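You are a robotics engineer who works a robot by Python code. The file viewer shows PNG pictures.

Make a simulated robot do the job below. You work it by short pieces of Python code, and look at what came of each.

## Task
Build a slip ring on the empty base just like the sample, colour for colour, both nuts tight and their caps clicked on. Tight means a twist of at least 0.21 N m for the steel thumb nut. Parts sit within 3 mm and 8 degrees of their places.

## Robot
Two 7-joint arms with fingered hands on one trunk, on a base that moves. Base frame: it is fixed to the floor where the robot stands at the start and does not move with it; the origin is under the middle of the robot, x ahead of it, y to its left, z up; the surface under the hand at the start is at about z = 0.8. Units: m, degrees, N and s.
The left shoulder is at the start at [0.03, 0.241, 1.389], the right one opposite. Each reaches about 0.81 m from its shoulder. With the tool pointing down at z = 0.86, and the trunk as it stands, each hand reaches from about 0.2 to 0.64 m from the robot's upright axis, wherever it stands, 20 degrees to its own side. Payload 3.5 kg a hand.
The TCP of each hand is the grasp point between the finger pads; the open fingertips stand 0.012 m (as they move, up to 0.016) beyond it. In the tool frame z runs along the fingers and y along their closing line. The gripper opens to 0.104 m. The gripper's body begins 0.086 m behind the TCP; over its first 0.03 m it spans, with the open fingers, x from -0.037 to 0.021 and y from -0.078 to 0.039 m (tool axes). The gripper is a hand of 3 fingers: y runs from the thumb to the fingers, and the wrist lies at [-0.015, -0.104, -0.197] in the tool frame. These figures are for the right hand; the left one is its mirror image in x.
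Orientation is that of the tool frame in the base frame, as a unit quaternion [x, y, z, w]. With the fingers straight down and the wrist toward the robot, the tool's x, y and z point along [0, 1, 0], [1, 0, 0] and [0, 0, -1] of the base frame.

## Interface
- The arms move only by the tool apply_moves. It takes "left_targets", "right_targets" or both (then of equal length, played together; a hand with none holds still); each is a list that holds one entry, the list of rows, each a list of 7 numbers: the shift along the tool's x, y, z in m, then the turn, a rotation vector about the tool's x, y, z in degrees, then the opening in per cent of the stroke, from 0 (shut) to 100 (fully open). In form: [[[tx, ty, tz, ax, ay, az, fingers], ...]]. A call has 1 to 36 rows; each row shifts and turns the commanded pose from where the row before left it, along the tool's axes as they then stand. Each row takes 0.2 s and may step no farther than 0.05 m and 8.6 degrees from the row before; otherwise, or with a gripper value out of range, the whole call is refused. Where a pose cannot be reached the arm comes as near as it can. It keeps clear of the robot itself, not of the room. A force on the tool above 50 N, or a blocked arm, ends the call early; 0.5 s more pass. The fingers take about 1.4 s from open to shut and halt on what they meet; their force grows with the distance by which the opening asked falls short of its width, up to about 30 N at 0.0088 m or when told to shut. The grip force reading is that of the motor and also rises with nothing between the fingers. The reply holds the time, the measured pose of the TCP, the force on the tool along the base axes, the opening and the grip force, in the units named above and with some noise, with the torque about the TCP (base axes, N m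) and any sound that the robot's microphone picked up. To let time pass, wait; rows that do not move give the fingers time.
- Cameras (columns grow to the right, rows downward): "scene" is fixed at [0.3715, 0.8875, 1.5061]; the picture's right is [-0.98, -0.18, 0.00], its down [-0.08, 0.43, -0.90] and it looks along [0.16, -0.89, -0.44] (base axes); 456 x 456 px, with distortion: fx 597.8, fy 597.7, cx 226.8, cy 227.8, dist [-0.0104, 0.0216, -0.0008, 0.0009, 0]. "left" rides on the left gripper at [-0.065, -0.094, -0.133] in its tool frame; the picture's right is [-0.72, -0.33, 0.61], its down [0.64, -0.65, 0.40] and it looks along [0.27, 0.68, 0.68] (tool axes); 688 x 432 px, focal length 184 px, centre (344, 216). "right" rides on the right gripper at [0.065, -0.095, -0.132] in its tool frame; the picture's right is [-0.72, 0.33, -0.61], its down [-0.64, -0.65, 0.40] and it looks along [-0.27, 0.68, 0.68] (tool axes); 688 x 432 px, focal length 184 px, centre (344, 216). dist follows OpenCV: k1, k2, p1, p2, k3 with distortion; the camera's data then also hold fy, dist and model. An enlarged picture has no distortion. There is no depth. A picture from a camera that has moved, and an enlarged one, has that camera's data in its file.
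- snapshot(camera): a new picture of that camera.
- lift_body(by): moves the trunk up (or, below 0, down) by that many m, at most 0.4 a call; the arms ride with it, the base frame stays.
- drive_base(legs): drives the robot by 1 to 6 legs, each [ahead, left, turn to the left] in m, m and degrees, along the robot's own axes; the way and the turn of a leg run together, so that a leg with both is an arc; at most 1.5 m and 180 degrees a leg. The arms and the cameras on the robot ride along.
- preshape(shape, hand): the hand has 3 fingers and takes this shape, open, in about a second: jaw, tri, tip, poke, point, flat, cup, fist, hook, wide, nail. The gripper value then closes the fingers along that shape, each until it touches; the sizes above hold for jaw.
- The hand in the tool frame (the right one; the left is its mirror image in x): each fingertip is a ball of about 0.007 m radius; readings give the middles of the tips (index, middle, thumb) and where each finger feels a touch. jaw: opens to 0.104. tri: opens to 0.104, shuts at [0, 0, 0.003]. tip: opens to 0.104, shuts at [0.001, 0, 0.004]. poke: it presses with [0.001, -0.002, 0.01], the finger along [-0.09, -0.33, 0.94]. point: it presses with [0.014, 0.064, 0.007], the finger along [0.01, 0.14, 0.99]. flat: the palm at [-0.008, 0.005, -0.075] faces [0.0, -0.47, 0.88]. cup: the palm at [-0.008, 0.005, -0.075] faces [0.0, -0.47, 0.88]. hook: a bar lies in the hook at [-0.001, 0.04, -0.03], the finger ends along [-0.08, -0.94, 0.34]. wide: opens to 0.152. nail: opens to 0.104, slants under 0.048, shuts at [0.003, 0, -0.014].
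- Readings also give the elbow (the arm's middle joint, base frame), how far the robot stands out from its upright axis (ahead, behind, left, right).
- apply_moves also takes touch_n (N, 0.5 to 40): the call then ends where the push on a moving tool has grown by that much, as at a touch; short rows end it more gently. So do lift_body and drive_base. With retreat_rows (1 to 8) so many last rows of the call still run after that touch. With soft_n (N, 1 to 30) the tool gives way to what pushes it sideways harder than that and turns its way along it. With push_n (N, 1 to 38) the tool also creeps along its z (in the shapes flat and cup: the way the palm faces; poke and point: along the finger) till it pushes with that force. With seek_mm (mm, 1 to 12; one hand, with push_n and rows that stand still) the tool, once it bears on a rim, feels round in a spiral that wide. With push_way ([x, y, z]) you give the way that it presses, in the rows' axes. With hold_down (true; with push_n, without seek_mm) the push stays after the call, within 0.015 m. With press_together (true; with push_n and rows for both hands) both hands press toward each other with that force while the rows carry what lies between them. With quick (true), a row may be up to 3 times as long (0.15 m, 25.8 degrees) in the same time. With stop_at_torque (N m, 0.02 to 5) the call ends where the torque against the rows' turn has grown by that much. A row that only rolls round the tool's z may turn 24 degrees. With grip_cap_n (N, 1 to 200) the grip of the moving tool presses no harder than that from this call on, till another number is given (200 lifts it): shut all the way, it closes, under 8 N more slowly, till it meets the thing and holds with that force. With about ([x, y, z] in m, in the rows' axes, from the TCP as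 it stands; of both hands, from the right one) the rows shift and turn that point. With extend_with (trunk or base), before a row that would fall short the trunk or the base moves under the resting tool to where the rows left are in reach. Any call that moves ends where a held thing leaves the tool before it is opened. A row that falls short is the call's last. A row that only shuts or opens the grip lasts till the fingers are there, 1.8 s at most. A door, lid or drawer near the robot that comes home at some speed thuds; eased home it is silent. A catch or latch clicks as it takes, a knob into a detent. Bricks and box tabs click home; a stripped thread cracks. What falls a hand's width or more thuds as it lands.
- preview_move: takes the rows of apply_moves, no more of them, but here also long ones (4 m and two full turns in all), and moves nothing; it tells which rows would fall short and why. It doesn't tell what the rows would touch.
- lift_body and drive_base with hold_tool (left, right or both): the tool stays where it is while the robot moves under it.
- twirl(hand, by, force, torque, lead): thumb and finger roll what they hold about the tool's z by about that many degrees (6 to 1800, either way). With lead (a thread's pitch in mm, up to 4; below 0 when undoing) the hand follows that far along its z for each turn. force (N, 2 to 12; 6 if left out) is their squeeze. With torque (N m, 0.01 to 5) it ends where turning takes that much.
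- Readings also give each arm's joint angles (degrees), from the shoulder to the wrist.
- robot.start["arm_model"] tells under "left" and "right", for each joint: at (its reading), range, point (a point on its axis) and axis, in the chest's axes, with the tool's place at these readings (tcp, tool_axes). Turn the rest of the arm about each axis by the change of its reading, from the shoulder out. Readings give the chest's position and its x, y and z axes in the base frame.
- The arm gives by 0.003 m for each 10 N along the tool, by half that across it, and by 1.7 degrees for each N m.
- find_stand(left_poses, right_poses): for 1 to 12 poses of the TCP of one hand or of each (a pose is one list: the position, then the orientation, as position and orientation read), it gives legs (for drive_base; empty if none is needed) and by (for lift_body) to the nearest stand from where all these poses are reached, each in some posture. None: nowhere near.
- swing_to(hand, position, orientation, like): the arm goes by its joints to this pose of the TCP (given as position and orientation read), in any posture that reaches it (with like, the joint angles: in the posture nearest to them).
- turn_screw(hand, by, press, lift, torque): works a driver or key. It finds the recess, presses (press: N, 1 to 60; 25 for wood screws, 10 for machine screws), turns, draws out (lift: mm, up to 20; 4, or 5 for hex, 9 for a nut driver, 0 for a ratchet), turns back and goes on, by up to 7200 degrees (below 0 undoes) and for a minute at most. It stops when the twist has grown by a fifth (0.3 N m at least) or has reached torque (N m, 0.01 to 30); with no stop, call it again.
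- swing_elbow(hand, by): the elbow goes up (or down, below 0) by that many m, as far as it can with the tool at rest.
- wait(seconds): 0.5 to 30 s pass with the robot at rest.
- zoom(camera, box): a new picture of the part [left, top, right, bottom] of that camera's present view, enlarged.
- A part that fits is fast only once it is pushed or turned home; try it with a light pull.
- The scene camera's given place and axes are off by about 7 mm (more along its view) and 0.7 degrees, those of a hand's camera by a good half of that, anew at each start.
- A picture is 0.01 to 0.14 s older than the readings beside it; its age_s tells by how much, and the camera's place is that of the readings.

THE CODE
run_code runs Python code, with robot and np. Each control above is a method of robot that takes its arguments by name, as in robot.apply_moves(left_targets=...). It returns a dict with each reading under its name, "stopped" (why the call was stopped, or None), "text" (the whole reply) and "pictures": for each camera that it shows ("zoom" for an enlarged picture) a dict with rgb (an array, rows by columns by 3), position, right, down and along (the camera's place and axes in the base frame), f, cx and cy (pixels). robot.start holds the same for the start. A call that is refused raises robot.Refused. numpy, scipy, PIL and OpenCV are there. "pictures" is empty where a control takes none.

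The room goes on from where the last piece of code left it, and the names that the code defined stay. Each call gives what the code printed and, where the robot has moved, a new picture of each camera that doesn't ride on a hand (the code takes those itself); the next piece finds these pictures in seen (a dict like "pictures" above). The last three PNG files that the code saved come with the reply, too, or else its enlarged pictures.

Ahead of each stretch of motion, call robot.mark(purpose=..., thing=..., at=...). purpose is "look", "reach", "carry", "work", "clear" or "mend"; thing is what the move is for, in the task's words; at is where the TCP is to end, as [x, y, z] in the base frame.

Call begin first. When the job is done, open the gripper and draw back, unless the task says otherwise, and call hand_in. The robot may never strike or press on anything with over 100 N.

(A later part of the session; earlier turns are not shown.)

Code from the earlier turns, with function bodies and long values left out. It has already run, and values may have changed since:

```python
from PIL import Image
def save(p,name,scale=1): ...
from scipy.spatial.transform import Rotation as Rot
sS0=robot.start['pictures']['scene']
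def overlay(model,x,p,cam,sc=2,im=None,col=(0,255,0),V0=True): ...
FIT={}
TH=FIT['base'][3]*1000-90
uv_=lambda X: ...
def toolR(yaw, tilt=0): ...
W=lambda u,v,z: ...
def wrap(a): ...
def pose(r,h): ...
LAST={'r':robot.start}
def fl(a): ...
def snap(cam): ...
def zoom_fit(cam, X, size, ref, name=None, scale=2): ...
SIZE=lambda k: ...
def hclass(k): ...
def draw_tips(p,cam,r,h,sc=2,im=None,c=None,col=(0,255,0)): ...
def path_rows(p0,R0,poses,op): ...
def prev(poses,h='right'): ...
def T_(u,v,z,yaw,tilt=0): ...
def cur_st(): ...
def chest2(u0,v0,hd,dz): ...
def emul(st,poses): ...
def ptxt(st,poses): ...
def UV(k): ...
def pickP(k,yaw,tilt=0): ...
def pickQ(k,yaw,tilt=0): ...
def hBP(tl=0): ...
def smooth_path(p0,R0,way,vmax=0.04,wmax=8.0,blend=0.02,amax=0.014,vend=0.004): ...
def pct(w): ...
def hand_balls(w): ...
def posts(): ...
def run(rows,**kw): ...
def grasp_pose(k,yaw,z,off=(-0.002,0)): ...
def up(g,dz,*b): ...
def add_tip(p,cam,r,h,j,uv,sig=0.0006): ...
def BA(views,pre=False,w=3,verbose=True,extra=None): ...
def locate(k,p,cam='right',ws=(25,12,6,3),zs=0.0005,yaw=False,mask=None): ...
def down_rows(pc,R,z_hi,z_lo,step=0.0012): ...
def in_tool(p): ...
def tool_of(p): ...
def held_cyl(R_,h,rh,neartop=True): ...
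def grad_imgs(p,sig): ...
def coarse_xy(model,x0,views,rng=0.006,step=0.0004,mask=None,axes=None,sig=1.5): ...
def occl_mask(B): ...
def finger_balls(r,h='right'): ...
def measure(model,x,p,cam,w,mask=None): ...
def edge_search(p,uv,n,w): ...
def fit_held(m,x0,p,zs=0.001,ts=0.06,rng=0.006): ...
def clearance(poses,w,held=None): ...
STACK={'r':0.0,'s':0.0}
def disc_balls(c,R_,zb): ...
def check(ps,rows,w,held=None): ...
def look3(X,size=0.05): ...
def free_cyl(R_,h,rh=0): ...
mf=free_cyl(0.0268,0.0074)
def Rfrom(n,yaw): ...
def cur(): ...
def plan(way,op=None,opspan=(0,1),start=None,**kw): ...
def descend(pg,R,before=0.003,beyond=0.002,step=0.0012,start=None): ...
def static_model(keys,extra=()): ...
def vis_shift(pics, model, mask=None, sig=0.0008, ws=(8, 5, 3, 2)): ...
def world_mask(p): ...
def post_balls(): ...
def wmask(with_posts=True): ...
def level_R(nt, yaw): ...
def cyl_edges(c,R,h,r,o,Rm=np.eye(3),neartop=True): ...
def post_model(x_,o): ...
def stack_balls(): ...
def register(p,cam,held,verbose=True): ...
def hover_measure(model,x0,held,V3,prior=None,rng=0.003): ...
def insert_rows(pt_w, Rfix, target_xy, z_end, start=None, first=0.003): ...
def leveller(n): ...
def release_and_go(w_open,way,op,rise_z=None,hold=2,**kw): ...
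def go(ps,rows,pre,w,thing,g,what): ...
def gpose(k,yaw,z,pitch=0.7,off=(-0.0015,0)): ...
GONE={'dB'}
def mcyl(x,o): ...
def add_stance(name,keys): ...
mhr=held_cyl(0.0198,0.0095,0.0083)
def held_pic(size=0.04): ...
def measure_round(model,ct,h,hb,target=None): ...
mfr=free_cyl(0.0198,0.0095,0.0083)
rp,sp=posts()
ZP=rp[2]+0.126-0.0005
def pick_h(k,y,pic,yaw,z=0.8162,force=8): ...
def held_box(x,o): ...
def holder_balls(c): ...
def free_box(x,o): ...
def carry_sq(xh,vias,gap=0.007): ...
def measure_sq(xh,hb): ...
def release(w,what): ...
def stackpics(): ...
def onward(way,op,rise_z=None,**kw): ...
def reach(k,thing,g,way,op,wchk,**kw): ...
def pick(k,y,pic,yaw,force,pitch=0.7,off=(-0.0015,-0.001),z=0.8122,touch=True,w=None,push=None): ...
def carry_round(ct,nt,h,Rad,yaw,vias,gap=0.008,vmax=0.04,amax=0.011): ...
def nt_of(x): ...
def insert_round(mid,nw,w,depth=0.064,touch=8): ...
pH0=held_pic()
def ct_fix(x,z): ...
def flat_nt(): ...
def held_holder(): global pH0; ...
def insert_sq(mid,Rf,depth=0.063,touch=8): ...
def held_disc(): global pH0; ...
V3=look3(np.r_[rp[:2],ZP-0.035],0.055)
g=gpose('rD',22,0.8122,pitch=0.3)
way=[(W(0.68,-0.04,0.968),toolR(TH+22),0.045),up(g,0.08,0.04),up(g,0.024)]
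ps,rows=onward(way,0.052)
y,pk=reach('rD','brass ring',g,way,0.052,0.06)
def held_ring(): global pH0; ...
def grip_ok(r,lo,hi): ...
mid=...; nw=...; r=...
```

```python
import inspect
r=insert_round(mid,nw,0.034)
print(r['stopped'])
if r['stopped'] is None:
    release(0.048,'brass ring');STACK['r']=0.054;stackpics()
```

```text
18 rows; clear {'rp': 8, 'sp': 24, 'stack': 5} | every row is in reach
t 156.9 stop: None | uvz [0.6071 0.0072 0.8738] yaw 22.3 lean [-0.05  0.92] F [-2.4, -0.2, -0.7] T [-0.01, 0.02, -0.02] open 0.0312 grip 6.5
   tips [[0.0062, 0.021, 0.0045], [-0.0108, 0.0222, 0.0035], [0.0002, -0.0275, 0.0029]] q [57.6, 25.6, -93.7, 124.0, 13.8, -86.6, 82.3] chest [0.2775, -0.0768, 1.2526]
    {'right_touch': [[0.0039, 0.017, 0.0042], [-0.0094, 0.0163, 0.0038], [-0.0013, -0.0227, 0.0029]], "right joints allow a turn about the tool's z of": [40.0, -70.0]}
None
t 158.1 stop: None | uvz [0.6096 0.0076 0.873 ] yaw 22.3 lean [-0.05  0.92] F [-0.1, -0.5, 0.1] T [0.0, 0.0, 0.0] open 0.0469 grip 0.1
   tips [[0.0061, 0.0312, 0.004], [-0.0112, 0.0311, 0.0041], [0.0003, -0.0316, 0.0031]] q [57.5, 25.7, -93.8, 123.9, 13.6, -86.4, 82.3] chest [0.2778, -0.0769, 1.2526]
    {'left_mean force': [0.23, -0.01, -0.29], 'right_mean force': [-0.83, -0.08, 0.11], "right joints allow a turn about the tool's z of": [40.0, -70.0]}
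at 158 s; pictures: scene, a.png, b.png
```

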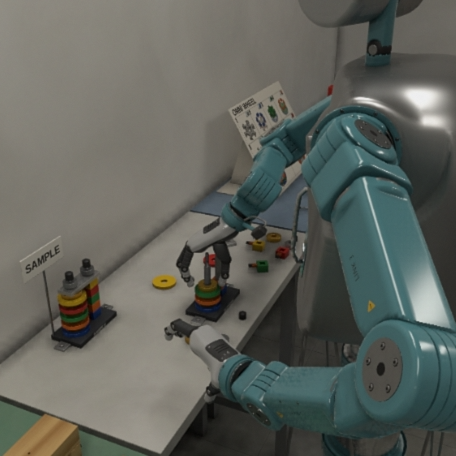

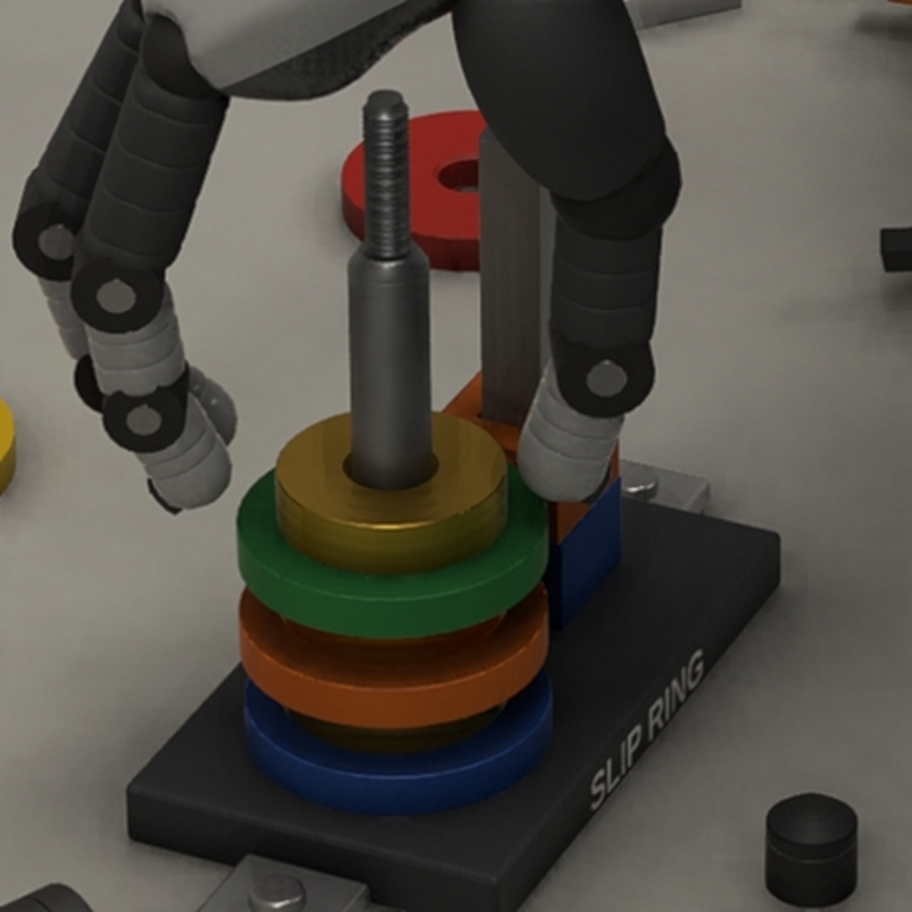

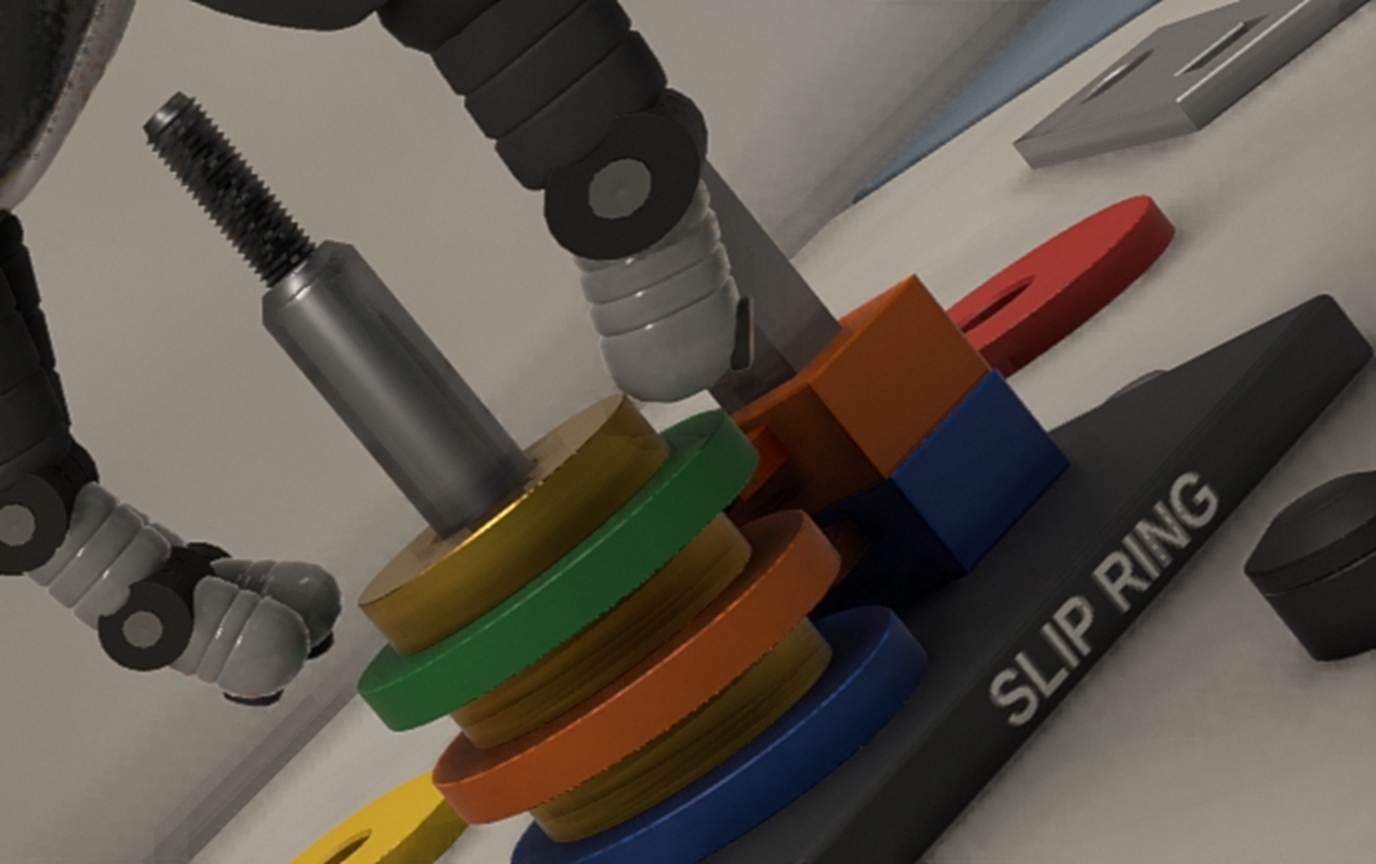

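```python
print(GONE)
k='hG';yaw=wrap(FIT[k][3]*1000-90-TH);print(yaw,UV(k))
g=gpose(k,yaw,0.8162,pitch=0,off=(-0.002,0))
via=(W(0.595,-0.09,ZP+0.03),toolR(TH-15),0.05)
ps,rows=onward([via,up(g,0.085,0.05),up(g,0.028)],0.040)
check(ps,rows,0.048)
```

```text
{'dG', 'rB', 'hB', 'dO', 'rC', 'dB', 'hO'}
-60.81989204942491 [ 0.5652 -0.203   0.8184]
17 rows; clear {'rp': 6, 'sp': 22, 'stack': -4} | every row is in reach
at 158 s; pictures: scene
```

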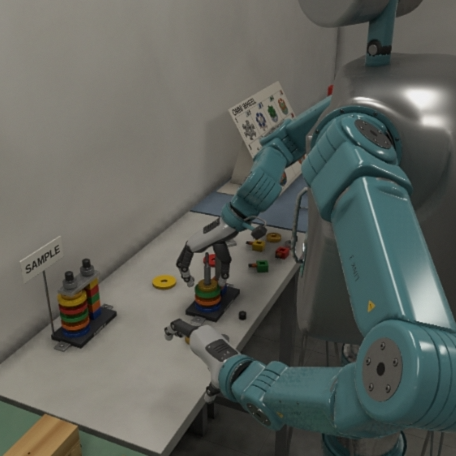

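```python
GONE.add('rD')
def check(ps,rows,w,held=None):
    t=robot.preview_move(right_targets=[rows[:36]])['text'].split('\n')[0][:260]
    p0=pose(LAST['r'],'right');P=[p0]+ps
    # leave out the straight rise at the start
    i=0
    while i+1<len(P)-1 and P[i+1][0][2]>P[i][0][2] and np.linalg.norm(P[i+1][0][:2]-ps[0][0][:2])<0.001: i+=1
    c=clearance(P[i:],w,held);print(len(rows),'rows; clear',c,'from',i,'|',t)
    return 'every row' in t and len(rows)<=36 and min(list(c.values())+[99])>2
y,pk=reach(k,'green brush holder',g,[via,up(g,0.085,0.05),up(g,0.028)],0.040,0.048)
print(uv_(y[:3]),wrap(y[3]*1000-90-TH))
```

```text
17 rows; clear {'rp': 13, 'sp': 22} from 3 | every row is in reach
t 162.1 stop: None | uvz [ 0.5658 -0.1998  0.8453] yaw -60.88 lean [-0.26  0.02] F [-0.4, -0.4, -0.1] T [0.02, -0.01, 0.0] open 0.04 grip 0.2
   tips [[0.006, 0.0276, 0.0043], [-0.0106, 0.0277, 0.0047], [-0.0001, -0.0286, 0.0026]] q [72.6, 34.4, -117.7, 130.2, 43.6, -110.9, 172.6] chest [0.2778, -0.0769, 1.2526]
    {"right joints allow a turn about the tool's z of": [0.0, -120.0]}
hG moved by [-0.39 -1.03 -0.02] yaw -1.37 (91, 0.38)
[ 0.5648 -0.204   0.8183] -62.19034816393548
at 162 s; pictures: scene, a.png
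```

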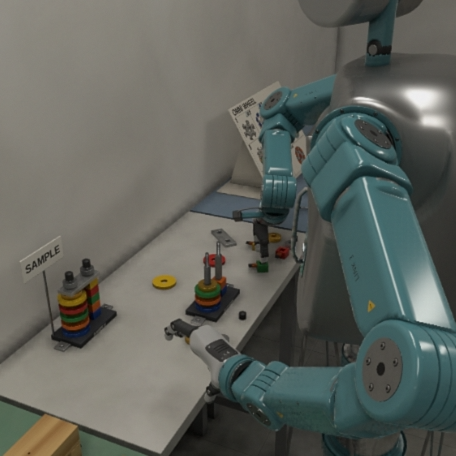

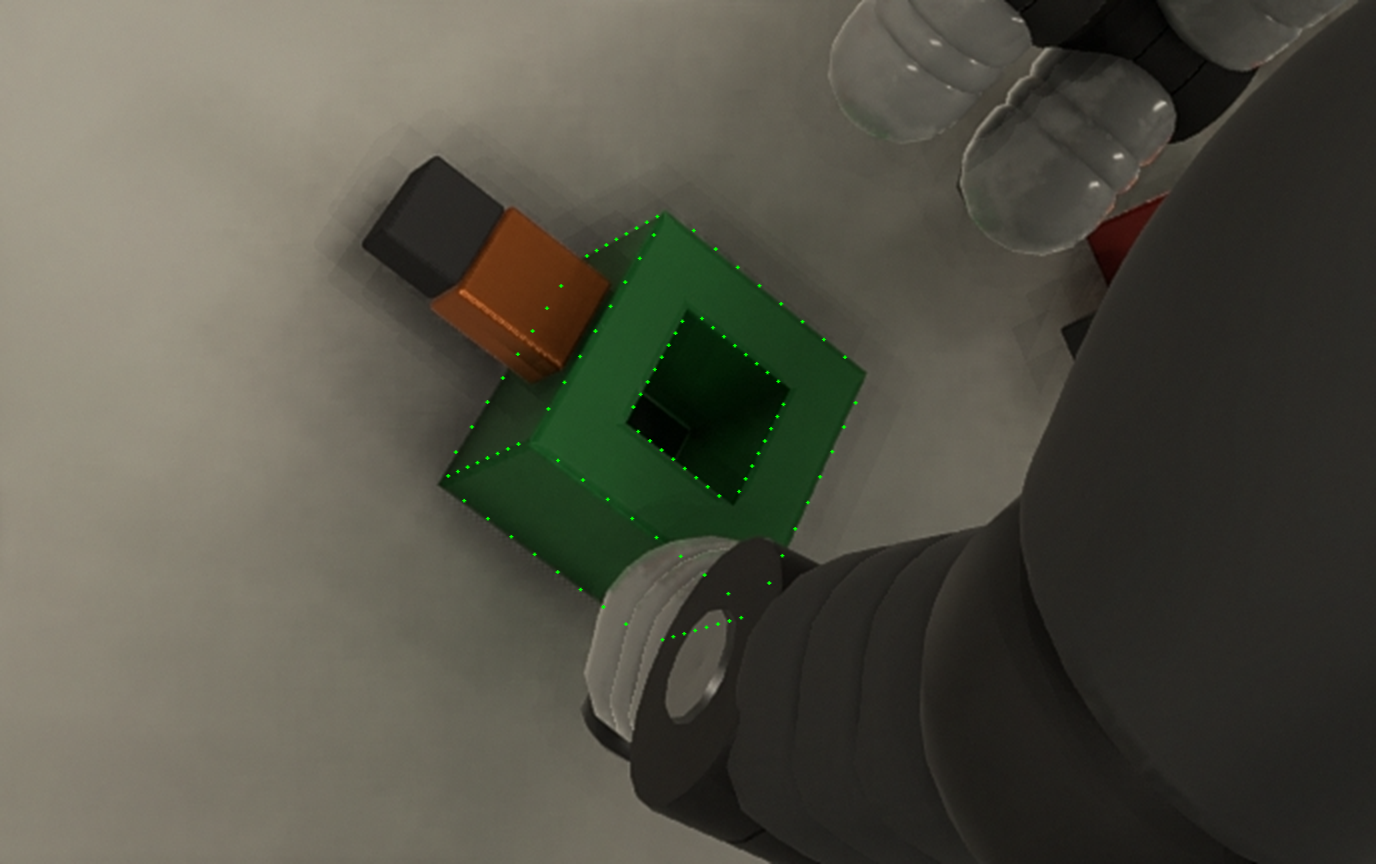

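```python
r=pick_h(k,y,pk,wrap(y[3]*1000-90-TH))
if r is not None:
    xh=held_holder();print(xh)
```

```text
6 rows; clear {'sp': 20} from 0 | every row is in reach
t 163.5 stop: None | uvz [ 0.5681 -0.204   0.8169] yaw -61.91 lean [0.17 0.19] F [-0.6, 0.1, 0.6] T [-0.01, -0.01, 0.01] open 0.04 grip 0.1
   tips [[0.006, 0.0276, 0.0043], [-0.0106, 0.0277, 0.0047], [-0.0001, -0.0286, 0.0026]] q [69.4, 34.0, -119.1, 125.3, 39.8, -107.8, 172.5] chest [0.2778, -0.0769, 1.2526]
    {"right joints allow a turn about the tool's z of": [10.0, -130.0]}
t 165.1 stop: None | uvz [ 0.5681 -0.2041  0.8169] yaw -61.91 lean [0.17 0.19] F [0.4, 0.3, -0.4] T [0.0, 0.03, -0.02] open 0.0227 grip 8.2
   tips [[0.0061, 0.0174, 0.0034], [-0.0107, 0.0183, 0.0033], [0.0006, -0.0195, 0.0029]] q [69.4, 34.0, -119.1, 125.3, 39.8, -107.8, 172.5] chest [0.2779, -0.0769, 1.2526]
    {'left_mean force': [0.31, 0.25, -0.13], 'right_mean force': [0.08, -0.11, 0.21], 'right_touch': [[0.0059, 0.0118, 0.0038], [-0.011, 0.0115, 0.0032], [-0.0005, -0.0142, 0.0036]], "right joints allow a turn about the tool's z of": [10.0, -130.0]}
in hand [-1.53 -0.52 -2.66] [1.25 0.37 1.31] (58, 0.26)
[-0.0015 -0.0005 -0.0027  0.0219  0.0065  0.0229]
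at 165 s; pictures: scene, a.png
```

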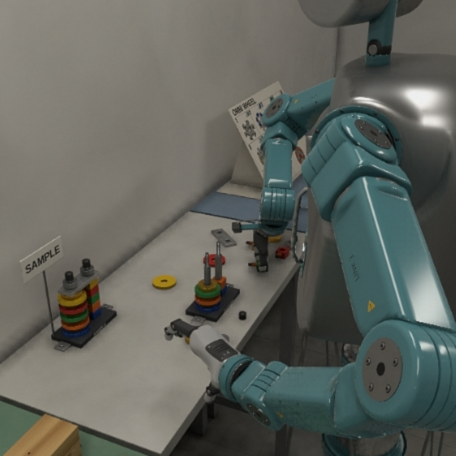

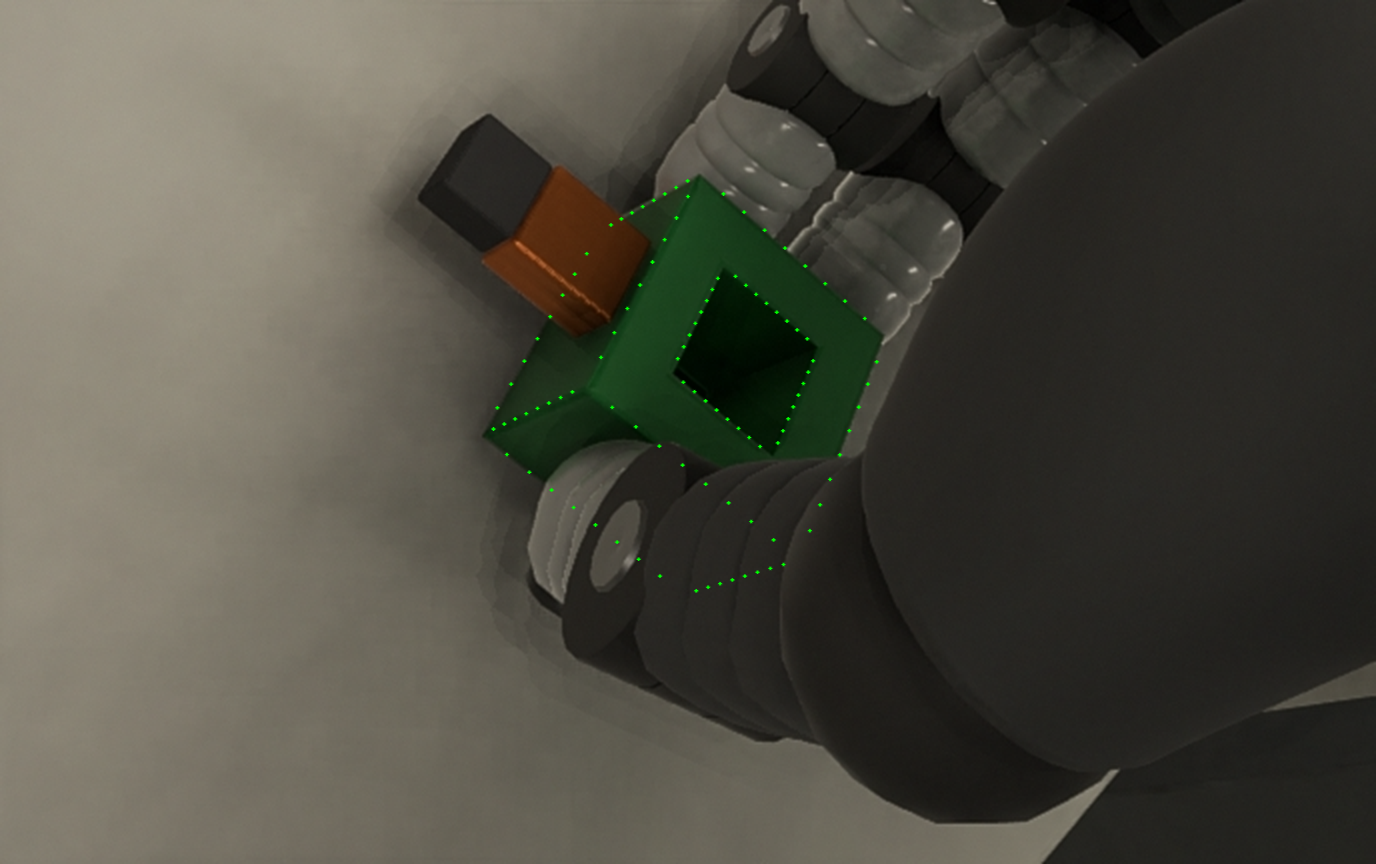

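```python
GONE.add('hG')
tp,tR=cur()
robot.mark(purpose='carry',thing='green brush holder',at=fl(np.r_[sp[:2],ZP-0.063]))
def vias(hov,Rp):
    return [(tp+[0,0,0.05],tR,0.035),(W(0.595,-0.115,hov[2]+0.008),Rot.from_matrix([tR,Rp,Rp,Rp]).mean().as_matrix(),0.04)]
res=carry_sq(xh,vias)
if res:
    r,hb=res;mid,Rf=measure_sq(xh,hb)
```

```text
13 rows; clear {'rp': 22, 'sp': 6} from 2 | right hand would fall short: row 8 (row 8: joint 4 at its end (1 is at the shoulder); short by 0.009 m and 3.0 degrees; another posture of the arm reaches the last pose; with extend_with the robot looks for a place from which the rows are in reach)
at 165 s; pictures: scene
```

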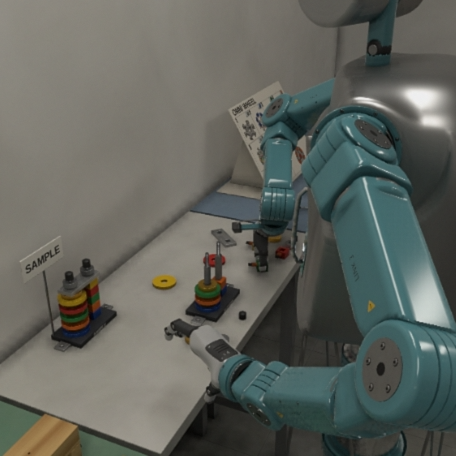

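```python
def vias(hov,Rp):
    return [(tp+[0,0,0.035],tR,0.025),(W(0.625,-0.125,hov[2]+0.006),Rot.from_matrix([tR,Rp,Rp,Rp]).mean().as_matrix(),0.04)]
res=carry_sq(xh,vias)
if res:
    r,hb=res;mid,Rf=measure_sq(xh,hb)
```

```text
13 rows; clear {'rp': 22, 'sp': 6} from 1 | every row is in reach
t 168.1 stop: None | uvz [ 0.6068 -0.0436  0.9577] yaw 1.28 lean [ 0.69 -0.23] F [-0.5, -0.6, -0.3] T [0.0, 0.01, -0.02] open 0.0221 grip 8.0
   tips [[0.0061, 0.0174, 0.0034], [-0.0099, 0.0171, 0.0039], [-0.0006, -0.0202, 0.0026]] q [95.1, 20.5, -113.8, 137.2, 41.1, -96.4, 126.0] chest [0.278, -0.0777, 1.2527]
    {'right_touch': [[0.0055, 0.0123, 0.0036], [-0.0097, 0.0122, 0.0042], [-0.0006, -0.0137, 0.0021]], "right joints allow a turn about the tool's z of": [50.0, -80.0]}
aim [ 0.607  -0.0482  0.9597]
 reg scene [ 0.01 -0.    0.37] (163, 0.25)
 reg left [ 0.37 -0.35  0.33] (114, 0.55)
 reg right [-0.99  0.22  0.76] (179, 0.2)
 fit (212, 0.32)
offset uv mm [-0.58  2.47 13.26] tilt [-0.62 -0.28] yaw 1.28 in tool [-0.0027 -0.0005 -0.0017]
at 168 s; pictures: scene, a.png
```

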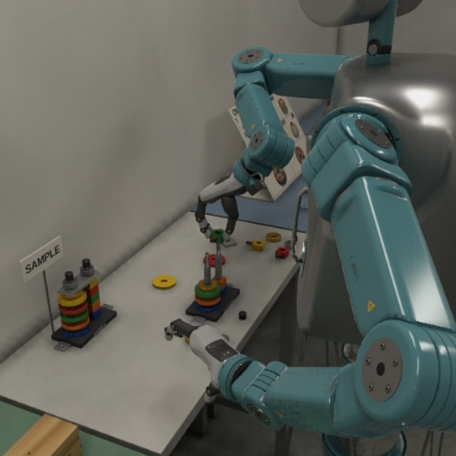

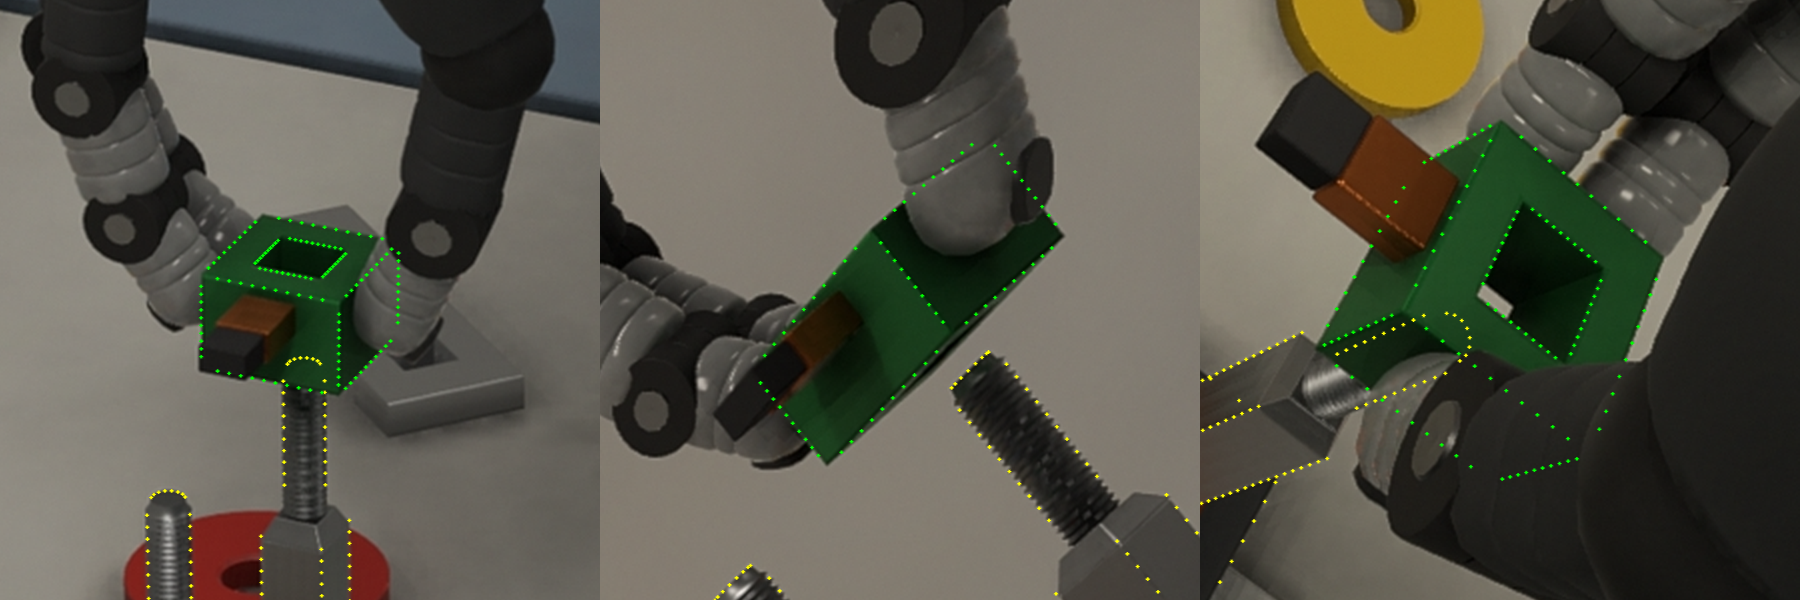

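```python
r=insert_sq(mid,Rf)
if r is not None and r['stopped'] is None:
    release(0.036,'green brush holder');STACK['s']=0.054;stackpics()
```

```text
every row is in reach {'rp': 30, 'sp': 2, 'stack': 15, 'stack_s': 14}
t 172.3 stop: None | uvz [ 0.608  -0.0489  0.8751] yaw 0.06 lean [-0.08 -0.66] F [0.7, 1.0, 0.0] T [0.0, 0.03, 0.0] open 0.0223 grip 8.0
   tips [[0.0061, 0.0174, 0.0034], [-0.0099, 0.0171, 0.0039], [0.0016, -0.0201, 0.003]] q [85.4, 18.7, -122.3, 128.0, 29.0, -92.1, 128.2] chest [0.2769, -0.0783, 1.253]
    {'right_touch': [[0.0061, 0.0116, 0.0043], [-0.0105, 0.0122, 0.0033], [0.0012, -0.0137, 0.0029]], "right joints allow a turn about the tool's z of": [60.0, -90.0]}
t 173.6 stop: None | uvz [ 0.608  -0.049   0.8751] yaw 0.06 lean [-0.08 -0.66] F [0.3, 1.0, -0.7] T [0.02, 0.02, 0.03] open 0.0351 grip 0.1
   tips [[0.0063, 0.025, 0.0039], [-0.011, 0.0251, 0.0034], [0.0002, -0.0267, 0.0033]] q [85.4, 18.7, -122.4, 128.0, 29.0, -92.0, 128.2] chest [0.2769, -0.0784, 1.253]
    {'left_mean force': [0.17, -0.02, 0.11], 'right_mean force': [0.1, 0.31, -0.11], "right joints allow a turn about the tool's z of": [60.0, -90.0]}
at 174 s; pictures: scene, a.png, b.png
```

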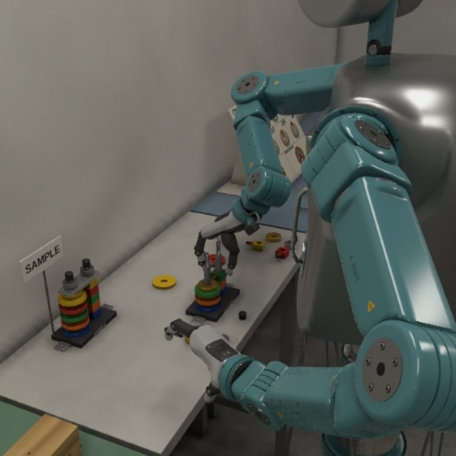

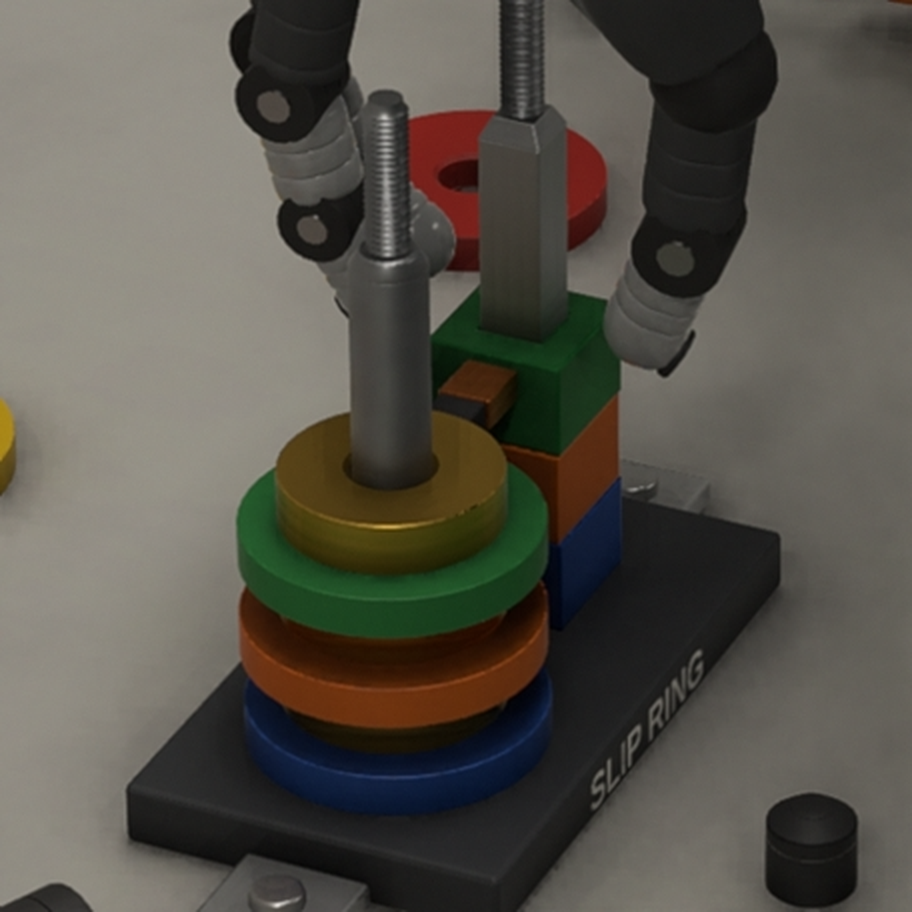

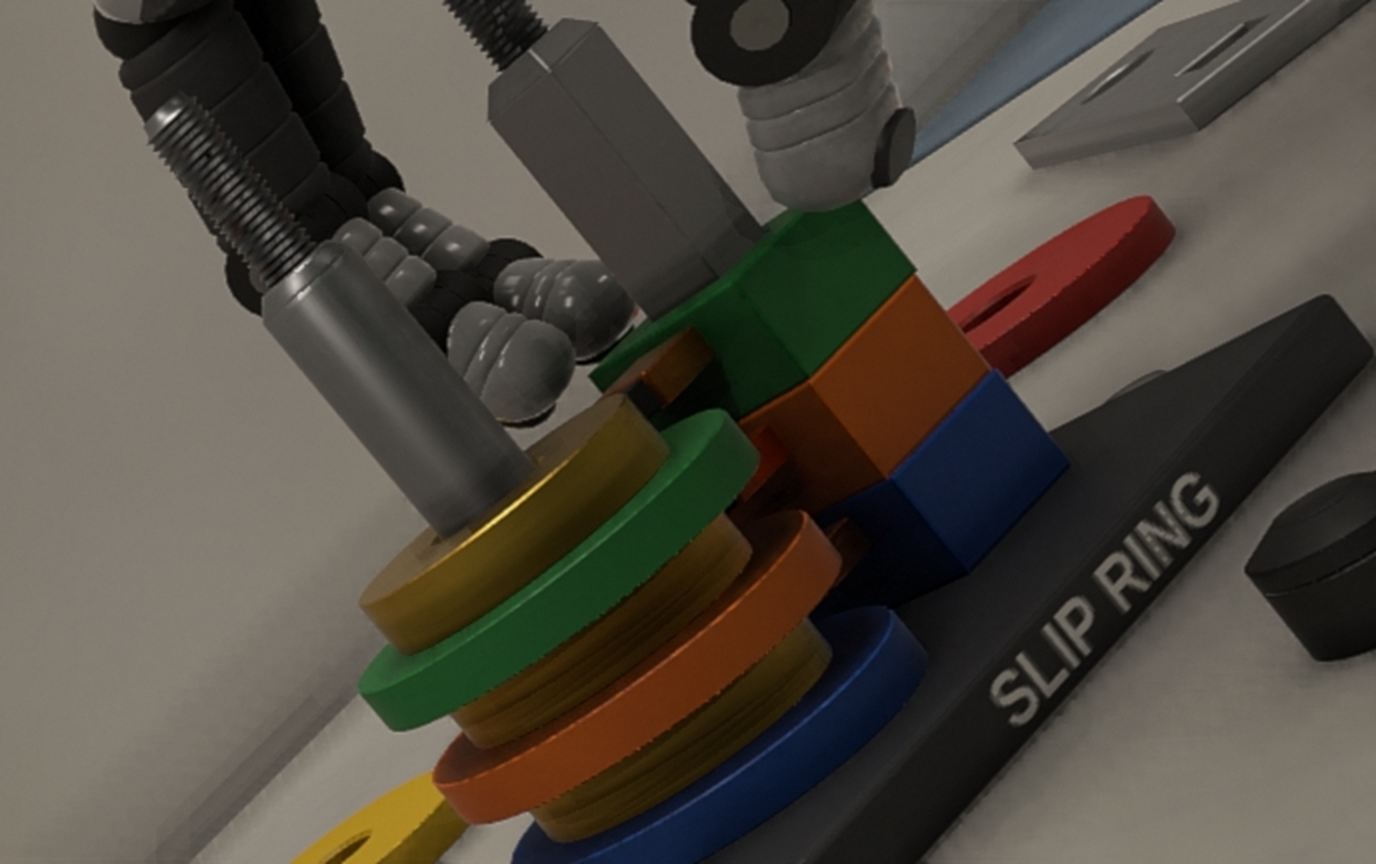

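```python
k='dR';yaw=8
g=gpose(k,yaw,0.8122,pitch=0.1)
via=(W(0.635,-0.10,ZP+0.028),toolR(TH+3),0.04)
res=reach(k,'red disc',g,[via,up(g,0.075,0.05),up(g,0.024)],0.066,0.062)
if res: y,pk=res;print(uv_(y[:3]))
```

```text
11 rows; clear {'sp': 20} from 3 | every row is in reach
t 176.2 stop: None | uvz [ 0.6845 -0.19    0.8362] yaw 7.79 lean [0.16 0.03] F [-0.4, -0.3, 0.1] T [-0.03, 0.03, -0.01] open 0.0662 grip 0.1
   tips [[0.0062, 0.0398, 0.0039], [-0.0111, 0.0398, 0.0044], [0.0001, -0.0406, 0.0029]] q [82.4, 52.1, -124.4, 121.2, 12.2, -58.9, 102.8] chest [0.2766, -0.0785, 1.2549]
    {"right joints allow a turn about the tool's z of": [110.0, -50.0]}
dR moved by [-0.67  0.4  -0.33] yaw 0.0 (55, 0.15)
[ 0.684  -0.19    0.8077]
at 176 s; pictures: scene, a.png
```

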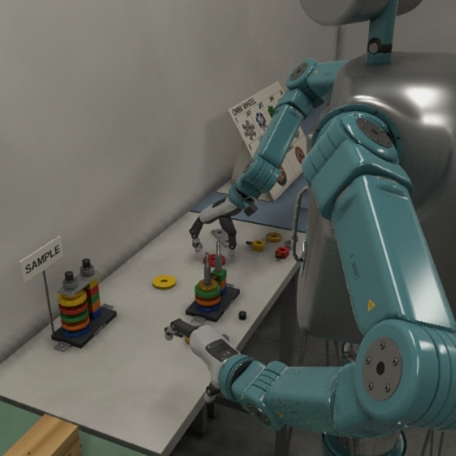

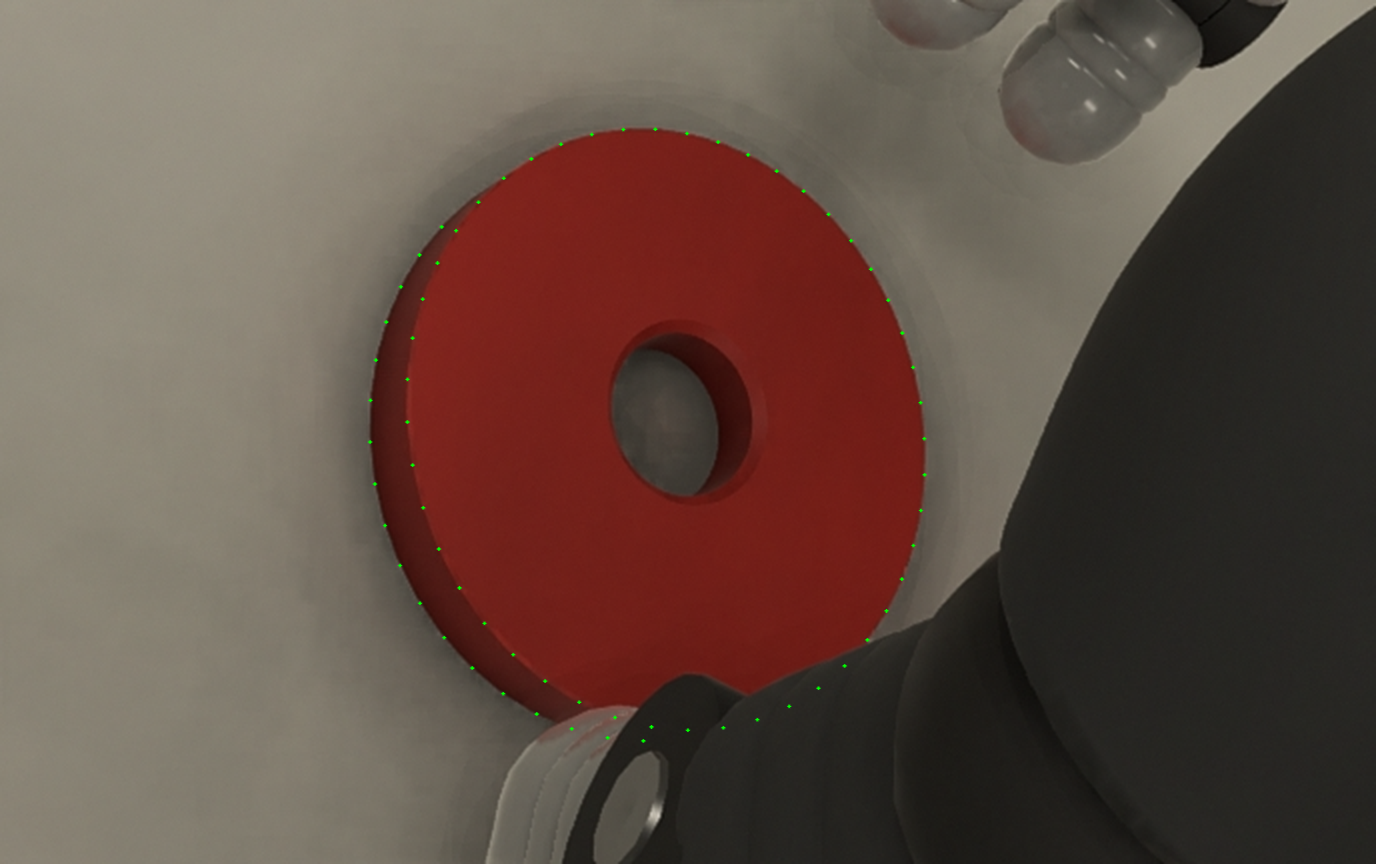

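```python
r=pick(k,y,pk,yaw,3,pitch=0.35,off=(-0.001,-0.002),push=2.5)
if r is not None:
    x=held_disc();print(x)
```

```text
9 rows; clear {} from 0 | every row is in reach
t 178.4 stop: stopped in row 8 (right hand): the force on the tool changed by as much as was asked; the commanded pose now lies on the row's line, as far along as the tool got | uvz [ 0.6874 -0.1885  0.8114] yaw 8.28 lean [ 0.7  -0.19] F [0.1, 0.5, -0.1] T [0.01, -0.02, -0.02] open 0.0663 grip 0.0
   tips [[0.0062, 0.0398, 0.0039], [-0.0111, 0.0398, 0.0044], [0.0001, -0.0406, 0.0029]] q [78.4, 50.9, -122.8, 117.7, 9.3, -57.9, 103.0] chest [0.279, -0.078, 1.2506]
    {"right joints allow a turn about the tool's z of": [110.0, -340.0], 'stopped in row 8 (right hand)': "the force on the tool changed by as much as was asked; the commanded pose now lies on the row's line, as far along as the tool got"}
t 180.2 stop: None | uvz [ 0.687  -0.1881  0.8112] yaw 8.28 lean [ 0.7  -0.19] F [-0.7, 0.7, 3.4] T [0.04, 0.03, 0.01] open 0.0467 grip 2.3
   tips [[0.0063, 0.0287, 0.0037], [-0.0113, 0.0273, 0.004], [0.0004, -0.0351, 0.0029]] q [78.3, 50.9, -122.7, 117.7, 9.1, -58.0, 103.1] chest [0.2788, -0.0779, 1.2507]
    {'left_mean force': [-0.11, -0.29, 0.01], 'right_mean force': [-0.54, -0.06, 2.09], 'right_touch': [[0.0067, 0.0261, 0.0069], [-0.0085, 0.023, 0.0044], [0.0011, -0.0318, 0.0062]], "right joints allow a turn about the tool's z of": [110.0, -340.0]}
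in hand [-0.94 -2.76  4.64] [0.45 0.12] (37, 0.15)
[-0.0009 -0.0028  0.0046  0.0078  0.0022]
at 180 s; pictures: scene, a.png
```

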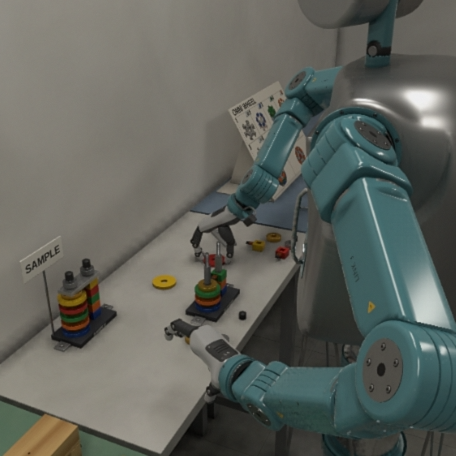

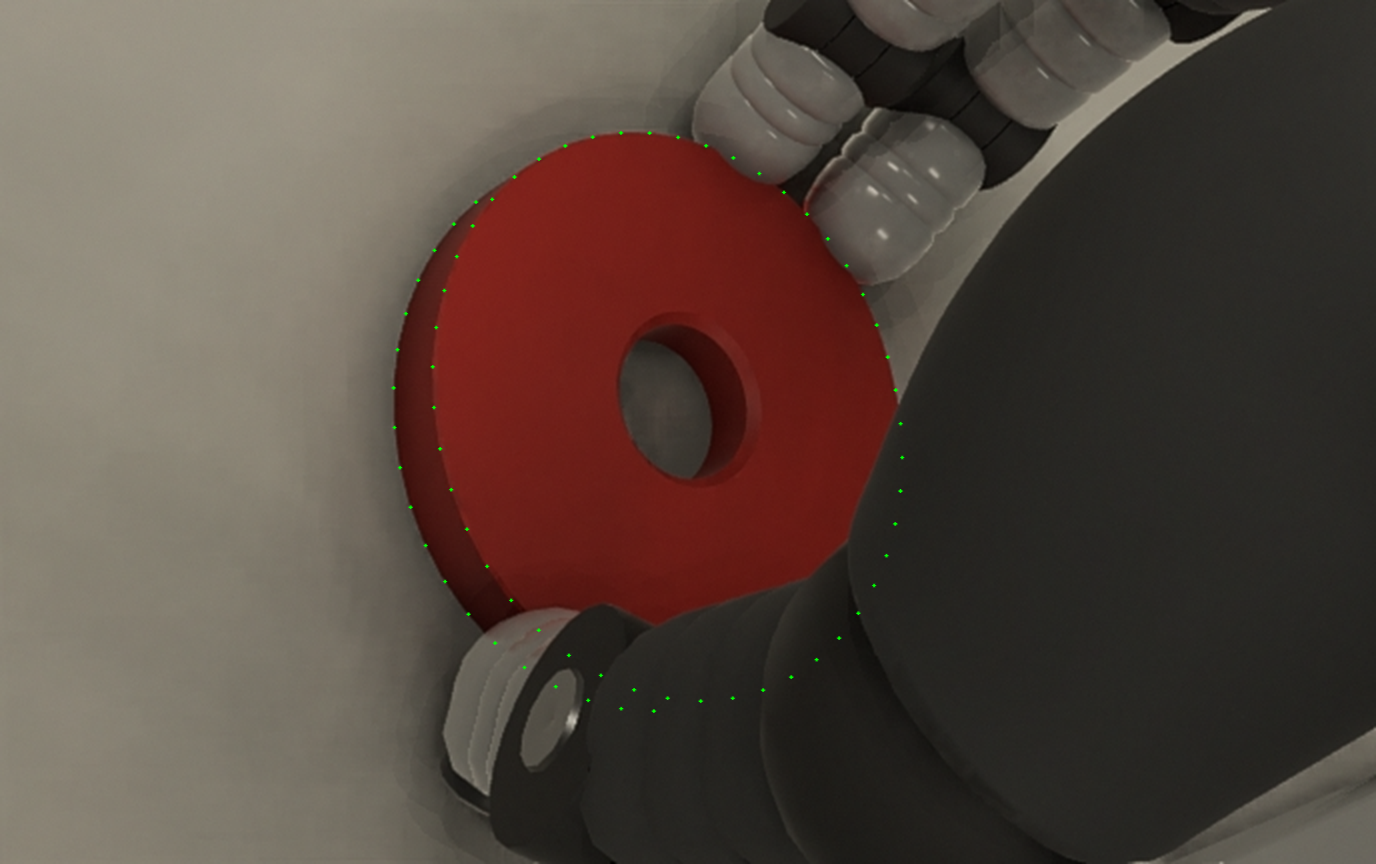

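```python
GONE.add('dR')
ct=x[:3].copy();tp,tR=cur()
robot.mark(purpose='carry',thing='red disc',at=fl(np.r_[rp[:2],0.878]))
def vias(hov,Rp):
    return [(tp+[0,0,0.035],tR,0.025),(W(0.665,-0.09,hov[2]+0.008),Rot.from_matrix([tR,Rp]).mean().as_matrix(),0.04)]
res=carry_round(ct,flat_nt(),0.008,0.027,22,vias,vmax=0.026,amax=0.005)
if res:
    r,hb=res
    if r['stopped'] is None: mid,nw=measure_round(mf,ct,0.008,hb)
```

```text
17 rows; clear {'rp': 9, 'sp': 13} from 2 | every row is in reach
t 183.9 stop: None | uvz [0.6105 0.007  0.9575] yaw 22.14 lean [ 0.56 -0.15] F [0.3, 0.0, 1.0] T [0.01, -0.01, 0.01] open 0.0464 grip 2.7
   tips [[0.0063, 0.0287, 0.0037], [-0.0113, 0.0273, 0.004], [0.0004, -0.0351, 0.0029]] q [92.2, 20.4, -109.1, 132.9, 36.5, -85.2, 103.9] chest [0.2781, -0.0778, 1.2498]
    {'right_touch': [[0.0059, 0.0242, 0.0048], [-0.0072, 0.0228, 0.0053], [0.0002, -0.0283, 0.0034]], "right joints allow a turn about the tool's z of": [80.0, -70.0]}
aim [0.6084 0.0058 0.958 ]
 reg scene [0.06 0.04 0.39] (153, 0.25)
 reg left [ 0.53 -0.48  0.31] (158, 0.4)
 reg right [-1.78  0.22  3.48] (125, 0.38)
 fit (146, 0.87)
offset uv mm [ 0.36 -0.84 10.85] tilt [0.65 0.77] in tool [-0.0016 -0.0037  0.0054]
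at 184 s; pictures: scene, a.png
```

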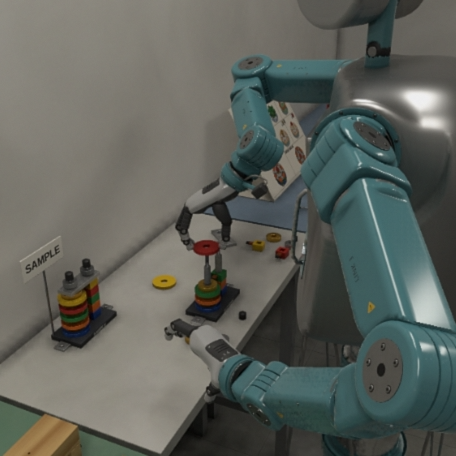

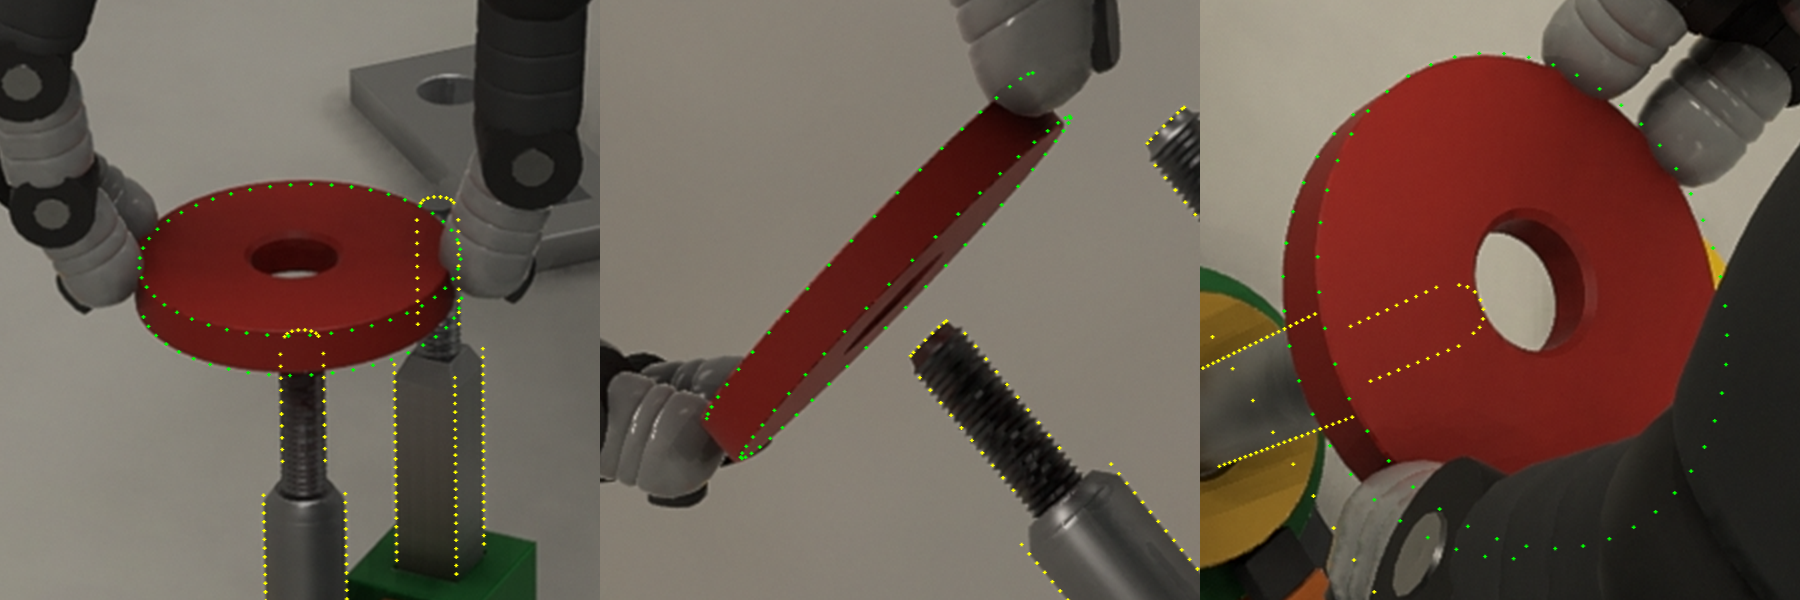

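```python
def look2(X,size=0.05): return [(zoom_fit(c,X,size,sS0 if c=='scene' else snap(c)),c) for c in('scene','left')]
def measure_round2(model,ct,h,hb,target=None,zc=None):
    target=rp if target is None else target
    V=look2(np.r_[target[:2],ZP-0.005]);tp,tR=cur()
    xw=hover_measure(model,np.r_[tp+tR@ct,0,0],hb,V,prior=lambda x:x[3:]/0.05)
    nw=Rot.from_rotvec([xw[3],xw[4],0]).as_matrix()[:,2];mid=xw[:3]-nw*h/2
    print('offset uv mm',(uv_(mid-np.r_[target[:2],ZP])*1000).round(2),'tilt',np.degrees(uv_(nw)[:2]).round(2),'in tool',tR.T@(xw[:3]-tp));return mid,nw
mid,nw=measure_round2(mf,ct,0.008,hb)
```

```text
reg scene [0.06 0.04 0.4 ] (153, 0.24)
 reg left [ 0.55 -0.49  0.31] (159, 0.4)
 fit (122, 0.23)
offset uv mm [ 1.81 -1.53 10.85] tilt [0.47 0.86] in tool [-0.0028 -0.0026  0.0054]
at 184 s; pictures: a.png
```

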